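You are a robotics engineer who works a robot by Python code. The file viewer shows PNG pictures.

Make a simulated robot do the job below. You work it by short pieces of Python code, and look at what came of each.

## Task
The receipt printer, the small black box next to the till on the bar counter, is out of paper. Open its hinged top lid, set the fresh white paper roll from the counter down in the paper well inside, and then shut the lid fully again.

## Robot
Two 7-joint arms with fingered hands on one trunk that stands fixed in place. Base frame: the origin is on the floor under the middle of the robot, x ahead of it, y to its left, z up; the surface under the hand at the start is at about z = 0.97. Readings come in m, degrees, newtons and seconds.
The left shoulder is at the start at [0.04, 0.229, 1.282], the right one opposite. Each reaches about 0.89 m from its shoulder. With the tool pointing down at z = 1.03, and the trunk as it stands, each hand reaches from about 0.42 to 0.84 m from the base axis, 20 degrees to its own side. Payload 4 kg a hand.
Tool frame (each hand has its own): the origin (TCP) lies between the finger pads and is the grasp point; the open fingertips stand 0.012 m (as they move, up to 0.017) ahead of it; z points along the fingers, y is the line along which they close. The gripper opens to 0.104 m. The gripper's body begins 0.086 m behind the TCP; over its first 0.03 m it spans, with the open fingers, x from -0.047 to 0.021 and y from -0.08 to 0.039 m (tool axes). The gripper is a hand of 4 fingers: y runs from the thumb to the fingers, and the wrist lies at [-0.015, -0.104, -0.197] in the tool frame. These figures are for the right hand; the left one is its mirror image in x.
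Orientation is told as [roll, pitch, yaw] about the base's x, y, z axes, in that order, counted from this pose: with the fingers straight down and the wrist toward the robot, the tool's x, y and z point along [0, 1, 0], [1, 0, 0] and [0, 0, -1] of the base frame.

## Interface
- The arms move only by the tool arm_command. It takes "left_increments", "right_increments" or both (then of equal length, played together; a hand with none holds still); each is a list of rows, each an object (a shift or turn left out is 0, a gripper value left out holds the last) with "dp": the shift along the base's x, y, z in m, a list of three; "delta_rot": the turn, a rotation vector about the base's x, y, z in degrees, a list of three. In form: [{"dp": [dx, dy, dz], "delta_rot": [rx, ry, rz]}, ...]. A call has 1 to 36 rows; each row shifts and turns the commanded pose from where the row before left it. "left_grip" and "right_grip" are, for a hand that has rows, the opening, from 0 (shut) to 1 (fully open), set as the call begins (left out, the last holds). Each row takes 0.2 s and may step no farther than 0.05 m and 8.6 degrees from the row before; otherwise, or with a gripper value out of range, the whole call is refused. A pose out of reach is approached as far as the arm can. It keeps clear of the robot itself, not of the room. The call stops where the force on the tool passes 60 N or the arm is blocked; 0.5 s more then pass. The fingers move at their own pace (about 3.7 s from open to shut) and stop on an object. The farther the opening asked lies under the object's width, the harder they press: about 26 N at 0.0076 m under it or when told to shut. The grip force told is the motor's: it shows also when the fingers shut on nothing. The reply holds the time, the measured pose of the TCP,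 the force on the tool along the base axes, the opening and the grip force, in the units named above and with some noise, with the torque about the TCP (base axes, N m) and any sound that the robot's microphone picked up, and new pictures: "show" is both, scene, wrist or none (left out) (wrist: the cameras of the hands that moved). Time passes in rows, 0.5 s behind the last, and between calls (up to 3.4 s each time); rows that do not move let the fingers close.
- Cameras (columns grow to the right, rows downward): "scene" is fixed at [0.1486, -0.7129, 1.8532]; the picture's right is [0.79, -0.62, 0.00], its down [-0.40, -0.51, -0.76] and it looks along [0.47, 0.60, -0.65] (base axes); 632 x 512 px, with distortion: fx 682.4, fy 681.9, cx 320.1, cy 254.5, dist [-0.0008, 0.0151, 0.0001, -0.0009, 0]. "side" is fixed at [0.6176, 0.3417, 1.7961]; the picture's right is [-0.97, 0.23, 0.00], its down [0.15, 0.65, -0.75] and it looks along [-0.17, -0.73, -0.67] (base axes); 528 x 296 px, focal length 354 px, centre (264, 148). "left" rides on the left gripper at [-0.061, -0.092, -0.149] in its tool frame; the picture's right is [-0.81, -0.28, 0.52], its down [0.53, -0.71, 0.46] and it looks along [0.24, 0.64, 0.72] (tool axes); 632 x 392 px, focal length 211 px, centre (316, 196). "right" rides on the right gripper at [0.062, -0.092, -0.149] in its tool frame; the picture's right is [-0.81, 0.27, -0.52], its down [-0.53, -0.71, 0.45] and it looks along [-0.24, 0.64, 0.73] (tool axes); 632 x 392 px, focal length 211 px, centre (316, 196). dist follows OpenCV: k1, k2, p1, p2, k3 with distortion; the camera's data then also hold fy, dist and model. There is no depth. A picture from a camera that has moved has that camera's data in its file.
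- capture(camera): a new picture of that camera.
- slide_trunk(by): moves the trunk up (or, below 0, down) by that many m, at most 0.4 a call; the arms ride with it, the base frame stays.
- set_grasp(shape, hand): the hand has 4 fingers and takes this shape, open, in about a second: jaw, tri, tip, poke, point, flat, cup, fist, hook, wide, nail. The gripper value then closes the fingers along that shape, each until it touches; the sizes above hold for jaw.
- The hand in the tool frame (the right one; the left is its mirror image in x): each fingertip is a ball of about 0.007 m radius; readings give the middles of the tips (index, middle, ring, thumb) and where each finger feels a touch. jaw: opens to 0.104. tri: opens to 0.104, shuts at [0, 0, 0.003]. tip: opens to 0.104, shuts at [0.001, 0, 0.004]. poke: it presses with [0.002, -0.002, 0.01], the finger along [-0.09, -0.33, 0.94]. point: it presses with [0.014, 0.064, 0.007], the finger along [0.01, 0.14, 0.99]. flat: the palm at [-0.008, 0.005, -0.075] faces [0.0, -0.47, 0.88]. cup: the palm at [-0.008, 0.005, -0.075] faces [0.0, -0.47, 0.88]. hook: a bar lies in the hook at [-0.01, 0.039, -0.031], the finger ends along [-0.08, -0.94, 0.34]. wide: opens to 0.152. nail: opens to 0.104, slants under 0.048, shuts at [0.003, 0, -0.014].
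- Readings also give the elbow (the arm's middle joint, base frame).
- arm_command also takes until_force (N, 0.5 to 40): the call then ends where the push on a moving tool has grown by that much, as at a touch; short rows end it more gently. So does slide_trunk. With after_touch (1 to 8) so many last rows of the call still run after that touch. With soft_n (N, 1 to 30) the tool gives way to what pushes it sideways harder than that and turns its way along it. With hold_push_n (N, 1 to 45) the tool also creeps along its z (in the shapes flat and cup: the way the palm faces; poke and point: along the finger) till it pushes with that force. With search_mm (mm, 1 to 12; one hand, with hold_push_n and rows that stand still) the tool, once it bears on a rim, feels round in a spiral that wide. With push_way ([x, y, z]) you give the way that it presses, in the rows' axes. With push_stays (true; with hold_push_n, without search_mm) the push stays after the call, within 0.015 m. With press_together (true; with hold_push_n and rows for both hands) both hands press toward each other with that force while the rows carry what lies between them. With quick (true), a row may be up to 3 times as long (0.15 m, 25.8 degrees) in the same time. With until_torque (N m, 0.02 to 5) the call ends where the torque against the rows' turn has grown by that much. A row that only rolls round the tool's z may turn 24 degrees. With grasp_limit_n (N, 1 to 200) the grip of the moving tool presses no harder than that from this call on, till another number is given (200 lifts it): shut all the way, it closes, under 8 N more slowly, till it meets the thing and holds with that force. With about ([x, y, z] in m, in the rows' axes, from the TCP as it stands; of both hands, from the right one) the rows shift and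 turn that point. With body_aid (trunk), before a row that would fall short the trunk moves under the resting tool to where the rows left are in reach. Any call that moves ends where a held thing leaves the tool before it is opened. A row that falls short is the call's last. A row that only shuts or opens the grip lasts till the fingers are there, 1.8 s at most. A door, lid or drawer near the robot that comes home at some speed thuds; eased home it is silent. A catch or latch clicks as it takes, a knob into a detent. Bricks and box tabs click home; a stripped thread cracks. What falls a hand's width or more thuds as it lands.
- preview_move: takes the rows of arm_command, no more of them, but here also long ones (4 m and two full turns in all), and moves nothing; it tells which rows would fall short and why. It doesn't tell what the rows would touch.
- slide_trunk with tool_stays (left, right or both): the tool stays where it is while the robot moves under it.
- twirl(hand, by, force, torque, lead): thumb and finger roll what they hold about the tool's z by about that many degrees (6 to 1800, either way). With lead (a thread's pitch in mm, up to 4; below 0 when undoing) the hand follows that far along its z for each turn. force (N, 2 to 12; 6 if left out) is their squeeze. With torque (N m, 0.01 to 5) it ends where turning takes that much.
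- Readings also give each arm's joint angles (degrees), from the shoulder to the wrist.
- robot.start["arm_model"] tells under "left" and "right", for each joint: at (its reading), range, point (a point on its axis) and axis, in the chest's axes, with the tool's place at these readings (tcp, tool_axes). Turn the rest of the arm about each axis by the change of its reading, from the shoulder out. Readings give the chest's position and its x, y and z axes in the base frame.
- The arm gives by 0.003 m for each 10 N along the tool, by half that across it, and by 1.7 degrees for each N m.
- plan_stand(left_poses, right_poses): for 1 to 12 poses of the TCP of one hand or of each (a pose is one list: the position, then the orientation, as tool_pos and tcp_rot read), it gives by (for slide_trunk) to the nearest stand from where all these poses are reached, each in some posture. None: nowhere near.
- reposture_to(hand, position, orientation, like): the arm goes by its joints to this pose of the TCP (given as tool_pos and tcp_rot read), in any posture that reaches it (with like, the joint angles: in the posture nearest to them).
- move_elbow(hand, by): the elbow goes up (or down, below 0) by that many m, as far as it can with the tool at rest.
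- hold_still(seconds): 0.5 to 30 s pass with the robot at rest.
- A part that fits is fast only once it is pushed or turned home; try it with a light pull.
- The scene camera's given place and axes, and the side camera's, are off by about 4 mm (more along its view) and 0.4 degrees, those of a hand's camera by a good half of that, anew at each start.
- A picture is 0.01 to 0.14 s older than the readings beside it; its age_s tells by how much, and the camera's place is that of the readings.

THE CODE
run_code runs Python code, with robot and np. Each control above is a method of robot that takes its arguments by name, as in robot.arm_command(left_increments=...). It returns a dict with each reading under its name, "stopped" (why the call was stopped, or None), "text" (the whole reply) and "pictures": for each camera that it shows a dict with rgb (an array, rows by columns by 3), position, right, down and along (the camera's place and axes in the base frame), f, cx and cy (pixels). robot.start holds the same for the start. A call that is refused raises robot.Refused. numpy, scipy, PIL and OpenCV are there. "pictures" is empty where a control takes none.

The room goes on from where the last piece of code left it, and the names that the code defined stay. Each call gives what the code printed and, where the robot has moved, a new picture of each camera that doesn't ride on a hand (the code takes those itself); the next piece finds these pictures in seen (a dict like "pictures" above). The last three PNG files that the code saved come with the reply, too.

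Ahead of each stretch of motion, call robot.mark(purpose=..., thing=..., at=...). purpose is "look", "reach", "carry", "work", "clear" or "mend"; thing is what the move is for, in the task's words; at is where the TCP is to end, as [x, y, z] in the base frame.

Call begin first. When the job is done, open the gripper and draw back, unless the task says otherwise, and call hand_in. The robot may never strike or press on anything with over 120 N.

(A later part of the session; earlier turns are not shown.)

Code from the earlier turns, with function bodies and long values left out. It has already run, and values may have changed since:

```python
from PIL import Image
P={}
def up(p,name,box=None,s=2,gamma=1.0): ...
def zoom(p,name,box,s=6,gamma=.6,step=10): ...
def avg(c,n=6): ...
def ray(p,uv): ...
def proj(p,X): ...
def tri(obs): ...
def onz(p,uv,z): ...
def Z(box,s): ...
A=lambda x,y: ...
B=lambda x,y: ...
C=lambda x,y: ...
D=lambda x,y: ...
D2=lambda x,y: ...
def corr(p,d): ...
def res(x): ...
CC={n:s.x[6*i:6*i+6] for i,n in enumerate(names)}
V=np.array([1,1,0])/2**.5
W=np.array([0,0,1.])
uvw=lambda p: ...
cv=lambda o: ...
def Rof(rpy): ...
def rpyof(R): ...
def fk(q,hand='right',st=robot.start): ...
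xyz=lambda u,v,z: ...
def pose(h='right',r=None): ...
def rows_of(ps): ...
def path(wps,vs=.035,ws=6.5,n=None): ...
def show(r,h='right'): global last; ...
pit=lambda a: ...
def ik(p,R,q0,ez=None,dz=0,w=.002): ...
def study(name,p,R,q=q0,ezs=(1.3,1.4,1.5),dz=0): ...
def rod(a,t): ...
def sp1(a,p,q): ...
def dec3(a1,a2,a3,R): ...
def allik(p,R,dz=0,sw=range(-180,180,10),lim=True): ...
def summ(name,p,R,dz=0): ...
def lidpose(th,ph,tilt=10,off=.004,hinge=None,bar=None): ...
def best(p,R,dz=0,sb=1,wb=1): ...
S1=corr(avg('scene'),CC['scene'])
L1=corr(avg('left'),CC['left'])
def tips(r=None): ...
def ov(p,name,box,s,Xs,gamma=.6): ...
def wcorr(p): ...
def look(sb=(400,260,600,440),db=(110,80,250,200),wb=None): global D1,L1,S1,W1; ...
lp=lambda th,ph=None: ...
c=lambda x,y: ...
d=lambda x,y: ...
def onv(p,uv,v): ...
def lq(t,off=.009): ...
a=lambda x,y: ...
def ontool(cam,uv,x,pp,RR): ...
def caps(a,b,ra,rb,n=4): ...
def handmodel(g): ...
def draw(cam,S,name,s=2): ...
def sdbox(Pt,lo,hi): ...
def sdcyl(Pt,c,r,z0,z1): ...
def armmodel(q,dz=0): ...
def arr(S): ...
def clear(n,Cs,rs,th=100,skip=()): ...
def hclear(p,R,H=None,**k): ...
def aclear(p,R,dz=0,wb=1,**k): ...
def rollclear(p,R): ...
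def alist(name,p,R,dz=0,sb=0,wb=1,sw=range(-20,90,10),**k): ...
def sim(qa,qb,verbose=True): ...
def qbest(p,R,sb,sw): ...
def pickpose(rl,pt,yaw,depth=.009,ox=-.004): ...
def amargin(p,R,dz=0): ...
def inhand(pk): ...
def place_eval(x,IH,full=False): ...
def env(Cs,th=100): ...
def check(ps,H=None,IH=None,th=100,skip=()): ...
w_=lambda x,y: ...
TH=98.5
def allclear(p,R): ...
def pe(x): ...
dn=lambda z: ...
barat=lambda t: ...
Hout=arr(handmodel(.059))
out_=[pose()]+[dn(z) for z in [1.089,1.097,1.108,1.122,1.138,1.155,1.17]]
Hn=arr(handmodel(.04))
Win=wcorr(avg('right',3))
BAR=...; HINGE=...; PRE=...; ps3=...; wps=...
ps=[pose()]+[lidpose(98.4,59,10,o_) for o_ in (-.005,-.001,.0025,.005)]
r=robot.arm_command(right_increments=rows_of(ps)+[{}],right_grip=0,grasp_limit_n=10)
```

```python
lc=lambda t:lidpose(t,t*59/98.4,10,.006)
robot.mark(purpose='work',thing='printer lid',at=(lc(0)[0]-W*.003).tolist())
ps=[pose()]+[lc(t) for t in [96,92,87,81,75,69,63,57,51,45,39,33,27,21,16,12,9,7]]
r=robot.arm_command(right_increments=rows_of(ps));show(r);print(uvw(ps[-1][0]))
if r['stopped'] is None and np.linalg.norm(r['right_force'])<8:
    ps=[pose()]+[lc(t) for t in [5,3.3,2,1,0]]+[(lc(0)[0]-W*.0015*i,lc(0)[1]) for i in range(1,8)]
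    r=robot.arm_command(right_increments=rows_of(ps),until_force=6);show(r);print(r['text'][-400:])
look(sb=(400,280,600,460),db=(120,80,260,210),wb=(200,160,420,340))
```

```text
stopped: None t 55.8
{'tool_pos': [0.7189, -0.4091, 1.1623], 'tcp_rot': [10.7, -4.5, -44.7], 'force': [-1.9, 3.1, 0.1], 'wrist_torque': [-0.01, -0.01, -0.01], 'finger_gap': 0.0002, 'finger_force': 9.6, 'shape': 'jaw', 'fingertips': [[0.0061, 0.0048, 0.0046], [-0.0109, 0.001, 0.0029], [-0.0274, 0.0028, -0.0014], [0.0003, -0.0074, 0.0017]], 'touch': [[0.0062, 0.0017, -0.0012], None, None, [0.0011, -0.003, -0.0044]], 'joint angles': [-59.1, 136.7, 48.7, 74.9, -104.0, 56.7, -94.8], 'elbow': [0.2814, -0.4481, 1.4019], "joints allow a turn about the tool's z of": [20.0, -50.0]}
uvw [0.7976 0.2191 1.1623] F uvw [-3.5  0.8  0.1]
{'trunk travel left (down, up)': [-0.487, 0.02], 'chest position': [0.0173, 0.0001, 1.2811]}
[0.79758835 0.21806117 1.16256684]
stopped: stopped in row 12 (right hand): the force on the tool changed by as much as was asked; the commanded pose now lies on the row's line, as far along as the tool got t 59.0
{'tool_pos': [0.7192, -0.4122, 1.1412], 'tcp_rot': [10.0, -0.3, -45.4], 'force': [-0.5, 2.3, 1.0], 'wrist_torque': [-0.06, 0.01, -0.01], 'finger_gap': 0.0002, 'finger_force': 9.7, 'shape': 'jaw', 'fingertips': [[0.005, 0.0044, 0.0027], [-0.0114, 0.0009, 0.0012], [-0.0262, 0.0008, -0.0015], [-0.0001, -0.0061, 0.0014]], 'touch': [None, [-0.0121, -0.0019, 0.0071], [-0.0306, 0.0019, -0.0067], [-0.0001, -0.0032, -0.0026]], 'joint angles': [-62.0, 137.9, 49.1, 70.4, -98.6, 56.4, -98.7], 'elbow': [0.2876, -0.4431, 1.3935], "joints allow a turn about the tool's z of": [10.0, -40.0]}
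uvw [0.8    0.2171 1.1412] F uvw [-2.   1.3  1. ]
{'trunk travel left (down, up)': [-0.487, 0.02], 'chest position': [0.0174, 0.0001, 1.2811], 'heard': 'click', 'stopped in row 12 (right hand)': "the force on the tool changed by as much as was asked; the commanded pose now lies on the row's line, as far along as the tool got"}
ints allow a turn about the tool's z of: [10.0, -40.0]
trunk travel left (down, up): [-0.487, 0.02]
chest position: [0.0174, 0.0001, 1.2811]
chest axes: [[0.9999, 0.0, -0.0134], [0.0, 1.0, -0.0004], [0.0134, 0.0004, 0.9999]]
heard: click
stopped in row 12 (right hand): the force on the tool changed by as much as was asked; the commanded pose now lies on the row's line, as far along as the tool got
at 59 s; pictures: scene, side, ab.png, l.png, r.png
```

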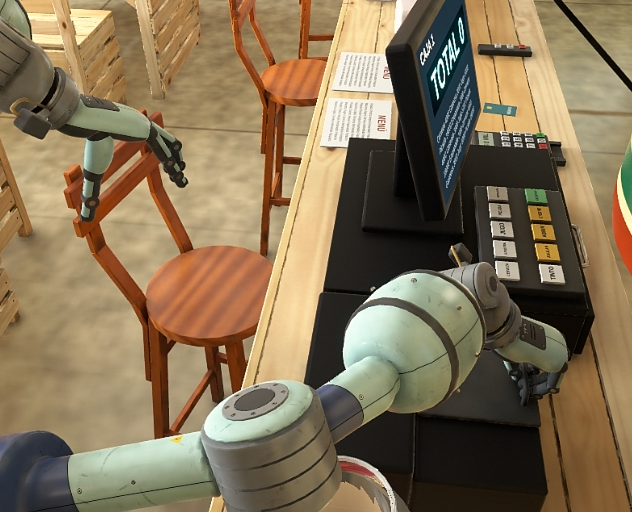

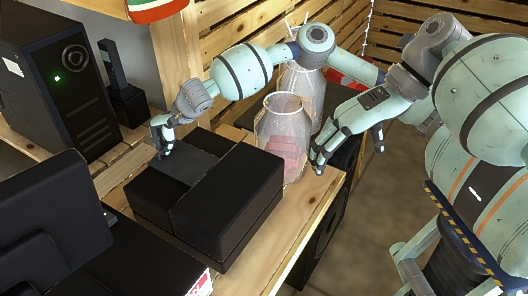

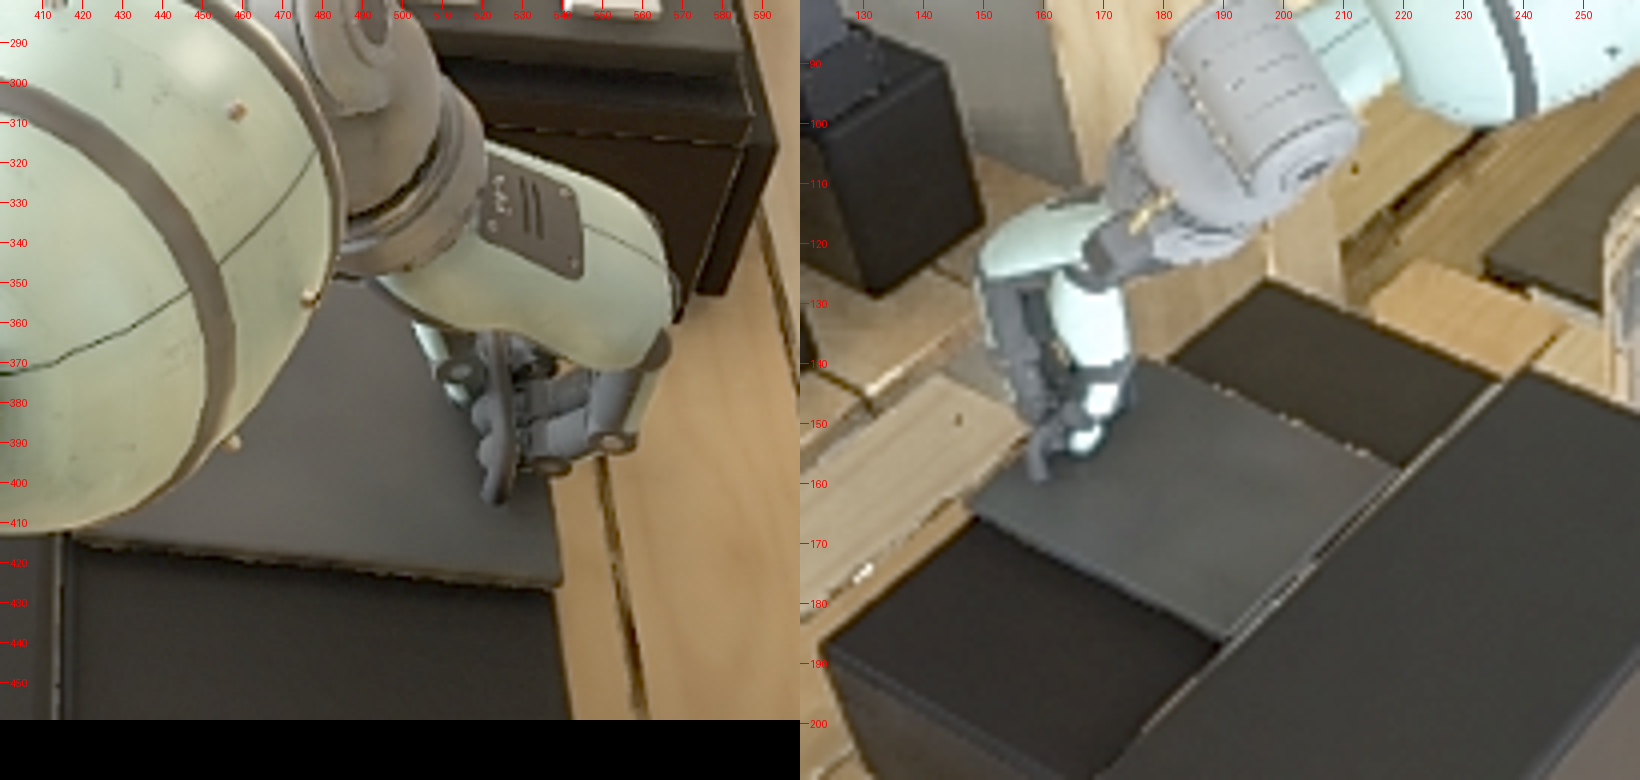

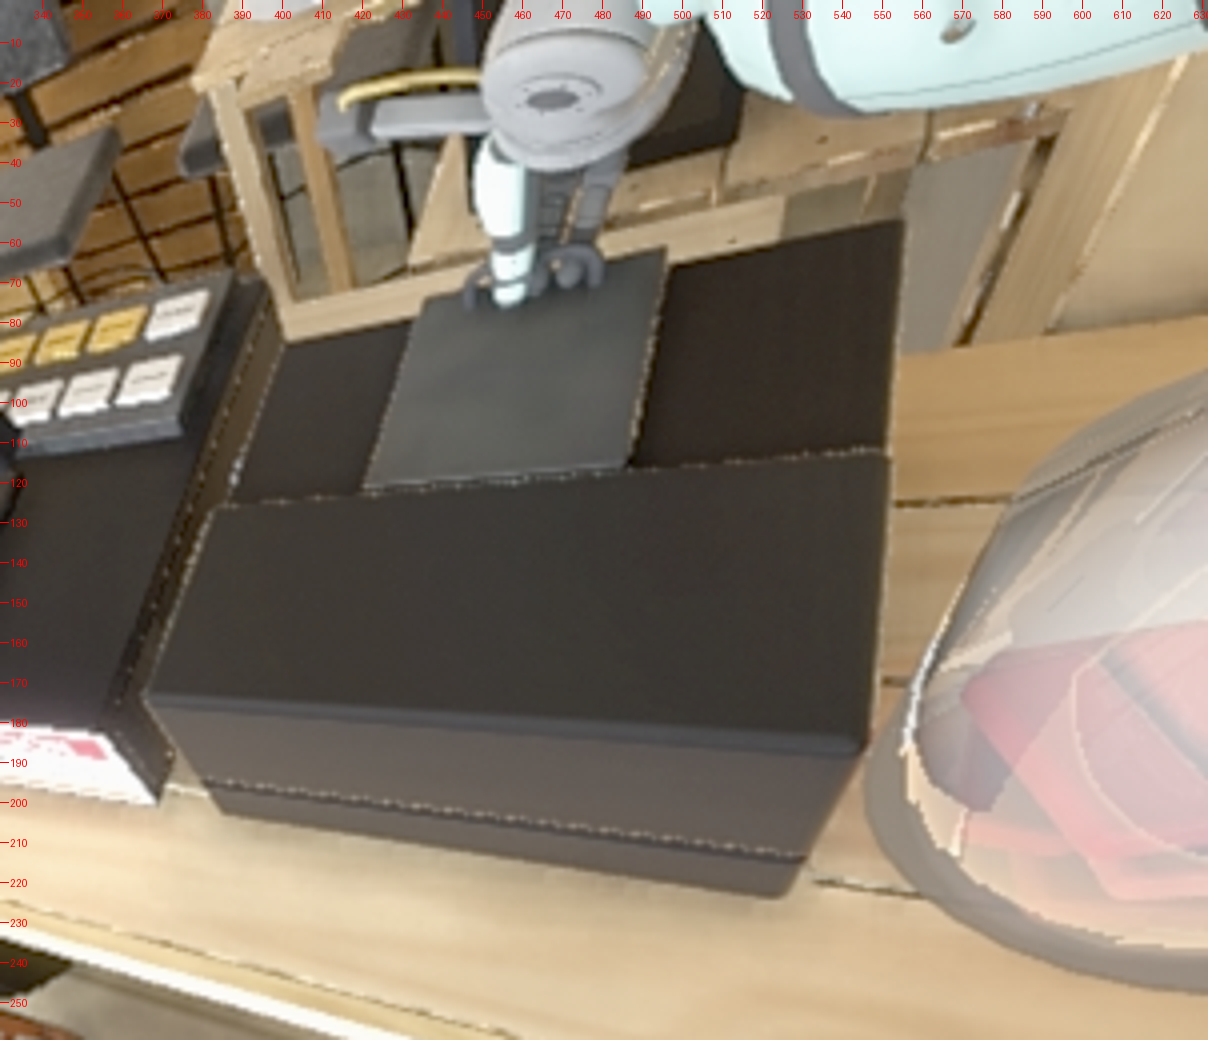

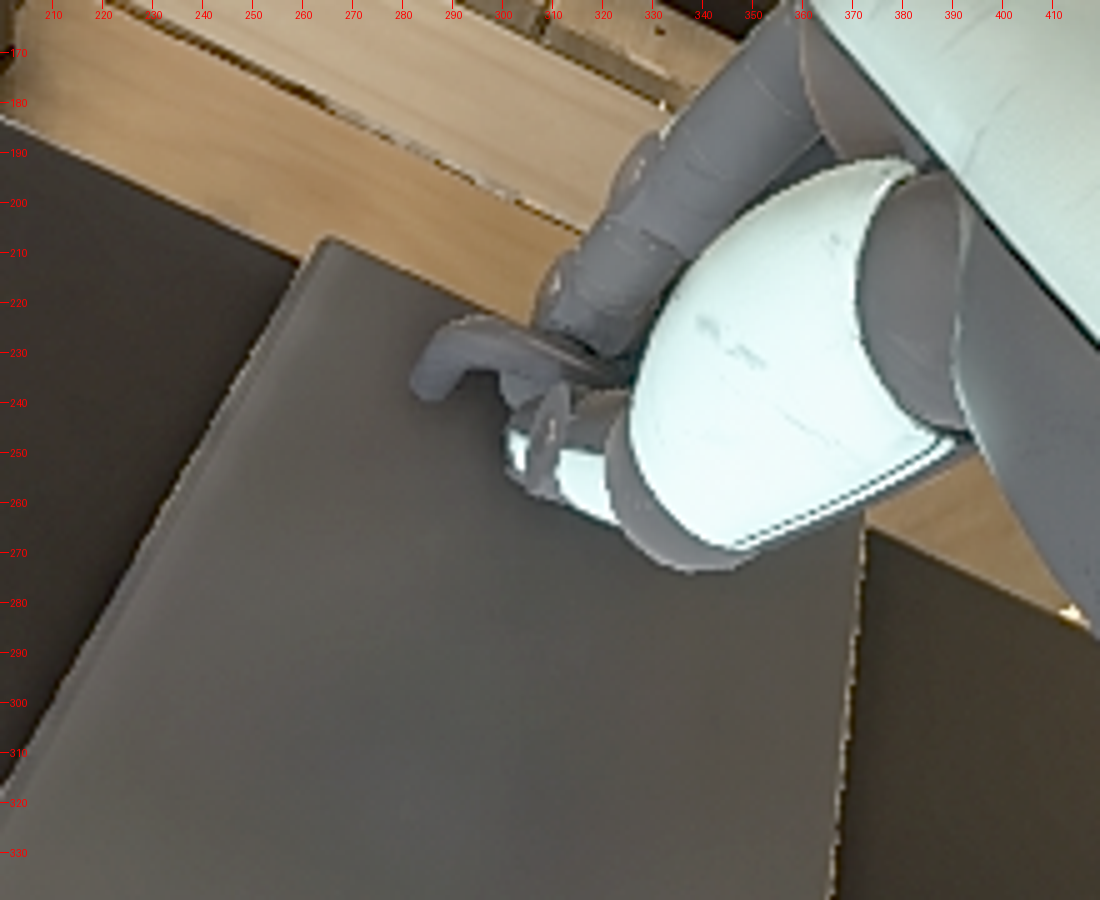

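```python
p,R=pose()
END=(xyz(.66,.17,1.29),Rof([8,-8,-40]))
first=[(p+W*z,R) for z in [0,.001,.002,.0025,.003,.0035,.004,.005]]
ps=first+path([first[-1],(p+xyz(-.003,0,.055),R),END])[1:]
Hf=arr(handmodel(.104));print(min(hclear(*x,Hf,th=0) for x in ps[11:]),min(aclear(*x,th=0)[0] for x in ps))
rows=rows_of(ps);pv=robot.preview_move(right_increments=rows)['text'];print(pv)
if pv.startswith('every'):
    robot.mark(purpose='clear',thing='printer lid handle',at=END[0].tolist())
    r=robot.arm_command(right_increments=rows,right_grip=1);show(r)
Sf=avg('scene');Df=avg('side')
def pair(p0_,p1_,box,s,name):
    a_=zoom(p0_,name,box,s);b_=zoom(p1_,name,box,s);im=Image.new('RGB',(a_.width*2,a_.height));im.paste(a_,(0,0));im.paste(b_,(a_.width,0));im.save(name)
pair(P['scene'],Sf,(440,320,570,450),6,'a.png');pair(P['side'],Df,(110,50,330,280),4,'b.png')
```

```text
(0.0702, 'handle', 'm') (0.0794, 'bottle', 'wr')
every row is in reach
right fingertips at the last pose, as now bent (base frame): [[0.594, -0.345, 1.288], [0.581, -0.356, 1.286], [0.57, -0.368, 1.288], [0.583, -0.343, 1.287]]
stopped: None t 65.1
{'tool_pos': [0.5869, -0.3461, 1.2899], 'tcp_rot': [7.4, -8.0, -39.9], 'force': [0.5, 0.0, 0.5], 'wrist_torque': [-0.04, 0.01, 0.03], 'finger_gap': 0.0953, 'finger_force': 0.0, 'shape': 'jaw', 'fingertips': [[0.006, 0.0591, 0.0032], [-0.0113, 0.059, 0.003], [-0.0273, 0.06, 0.0005], [0.0001, -0.0591, 0.001]], 'joint angles': [-33.8, 128.8, 48.7, 105.3, -102.8, 76.5, -90.5], 'elbow': [0.1857, -0.4844, 1.4659], "joints allow a turn about the tool's z of": [70.0, -60.0]}
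uvw [0.6597 0.1703 1.2899] F uvw [0.4 0.4 0.5]
{'trunk travel left (down, up)': [-0.487, 0.02], 'chest position': [0.0176, -0.0003, 1.2812]}
at 67 s; pictures: scene, side, a.png, b.png
```

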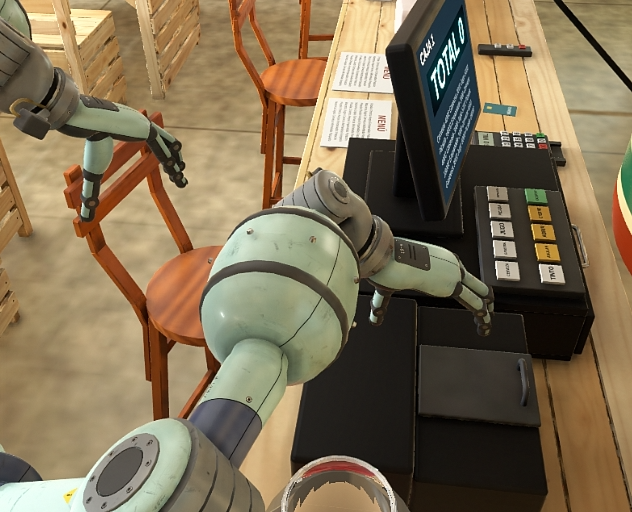

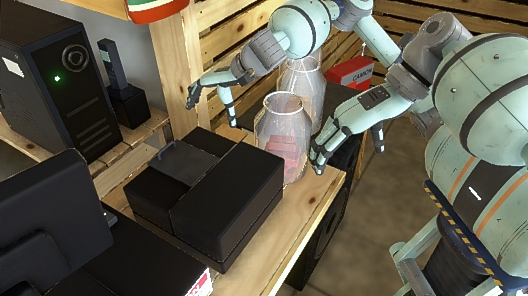

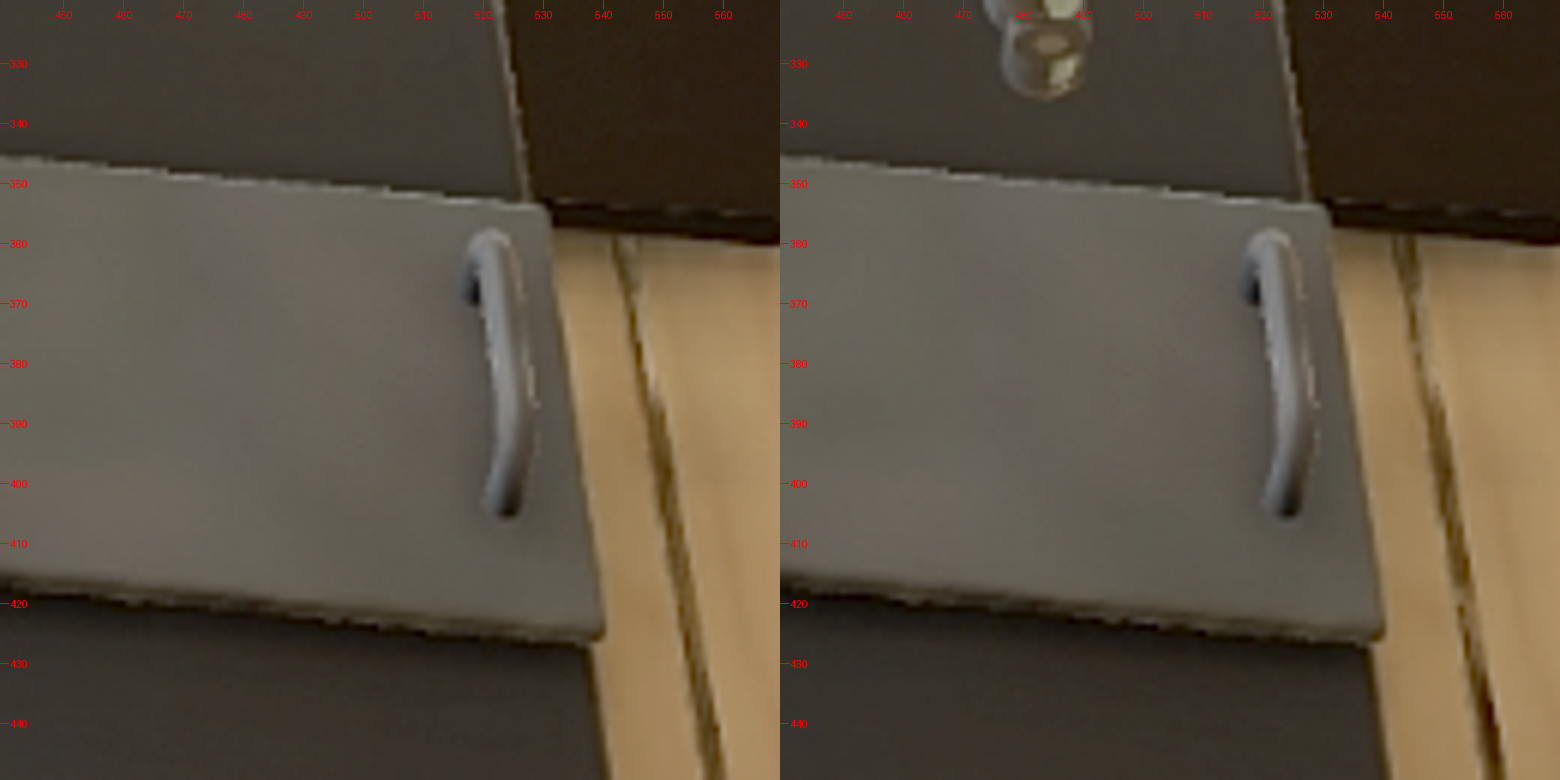

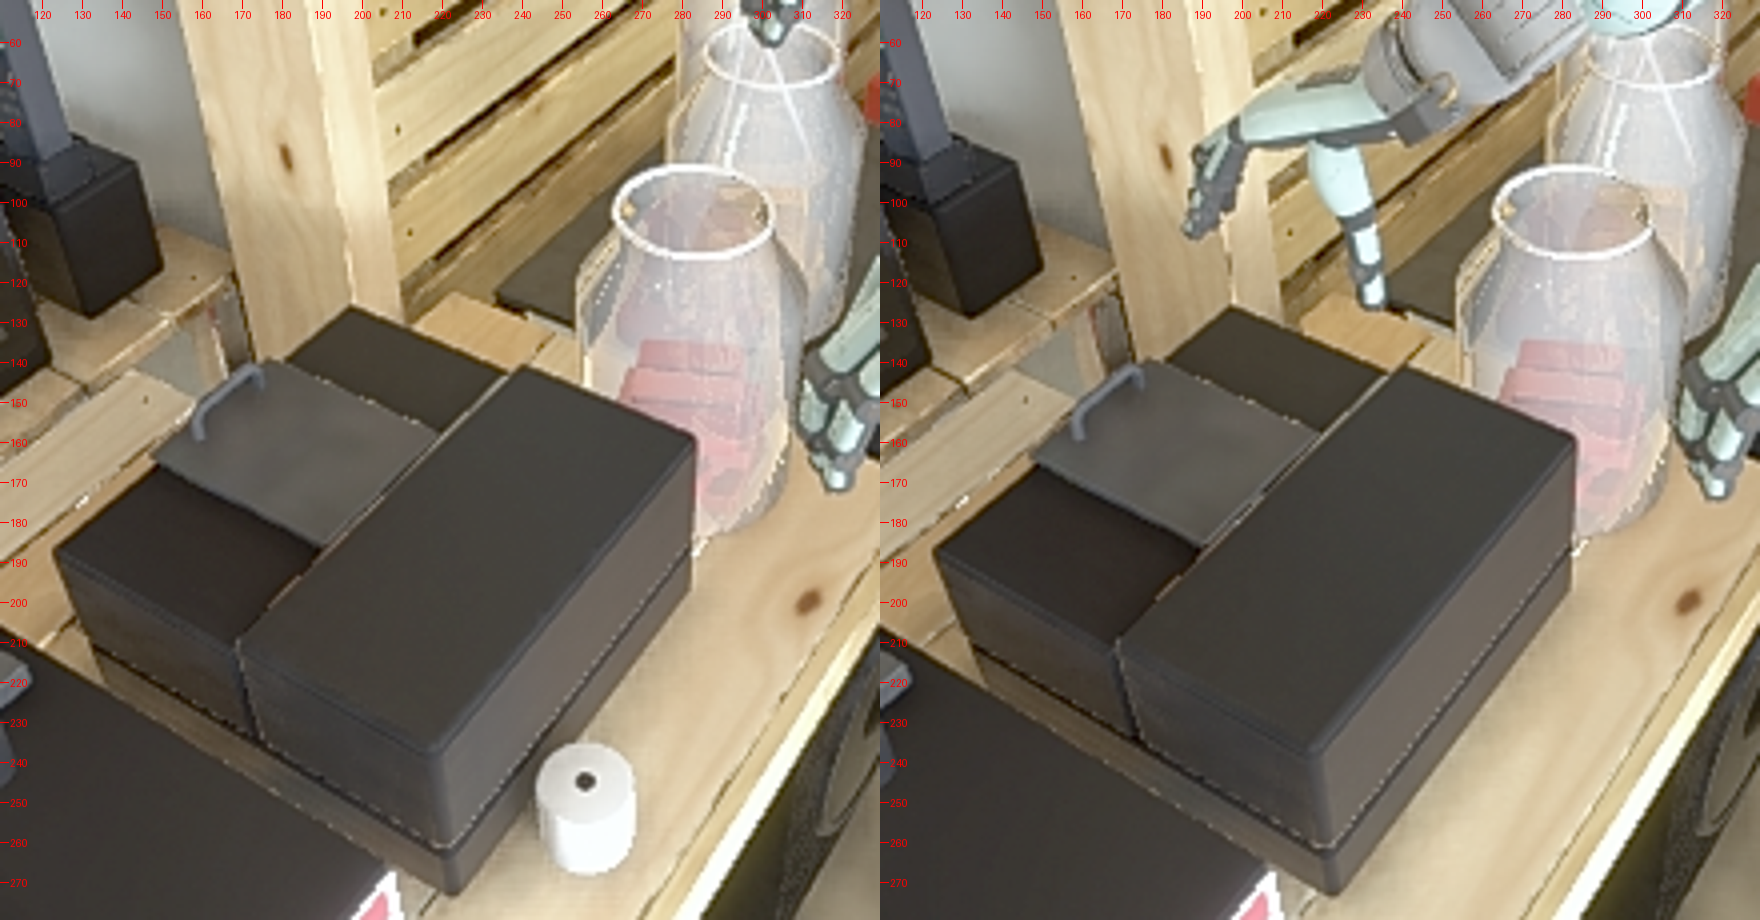

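Request:
hand_in()

```text
Handed in.
```

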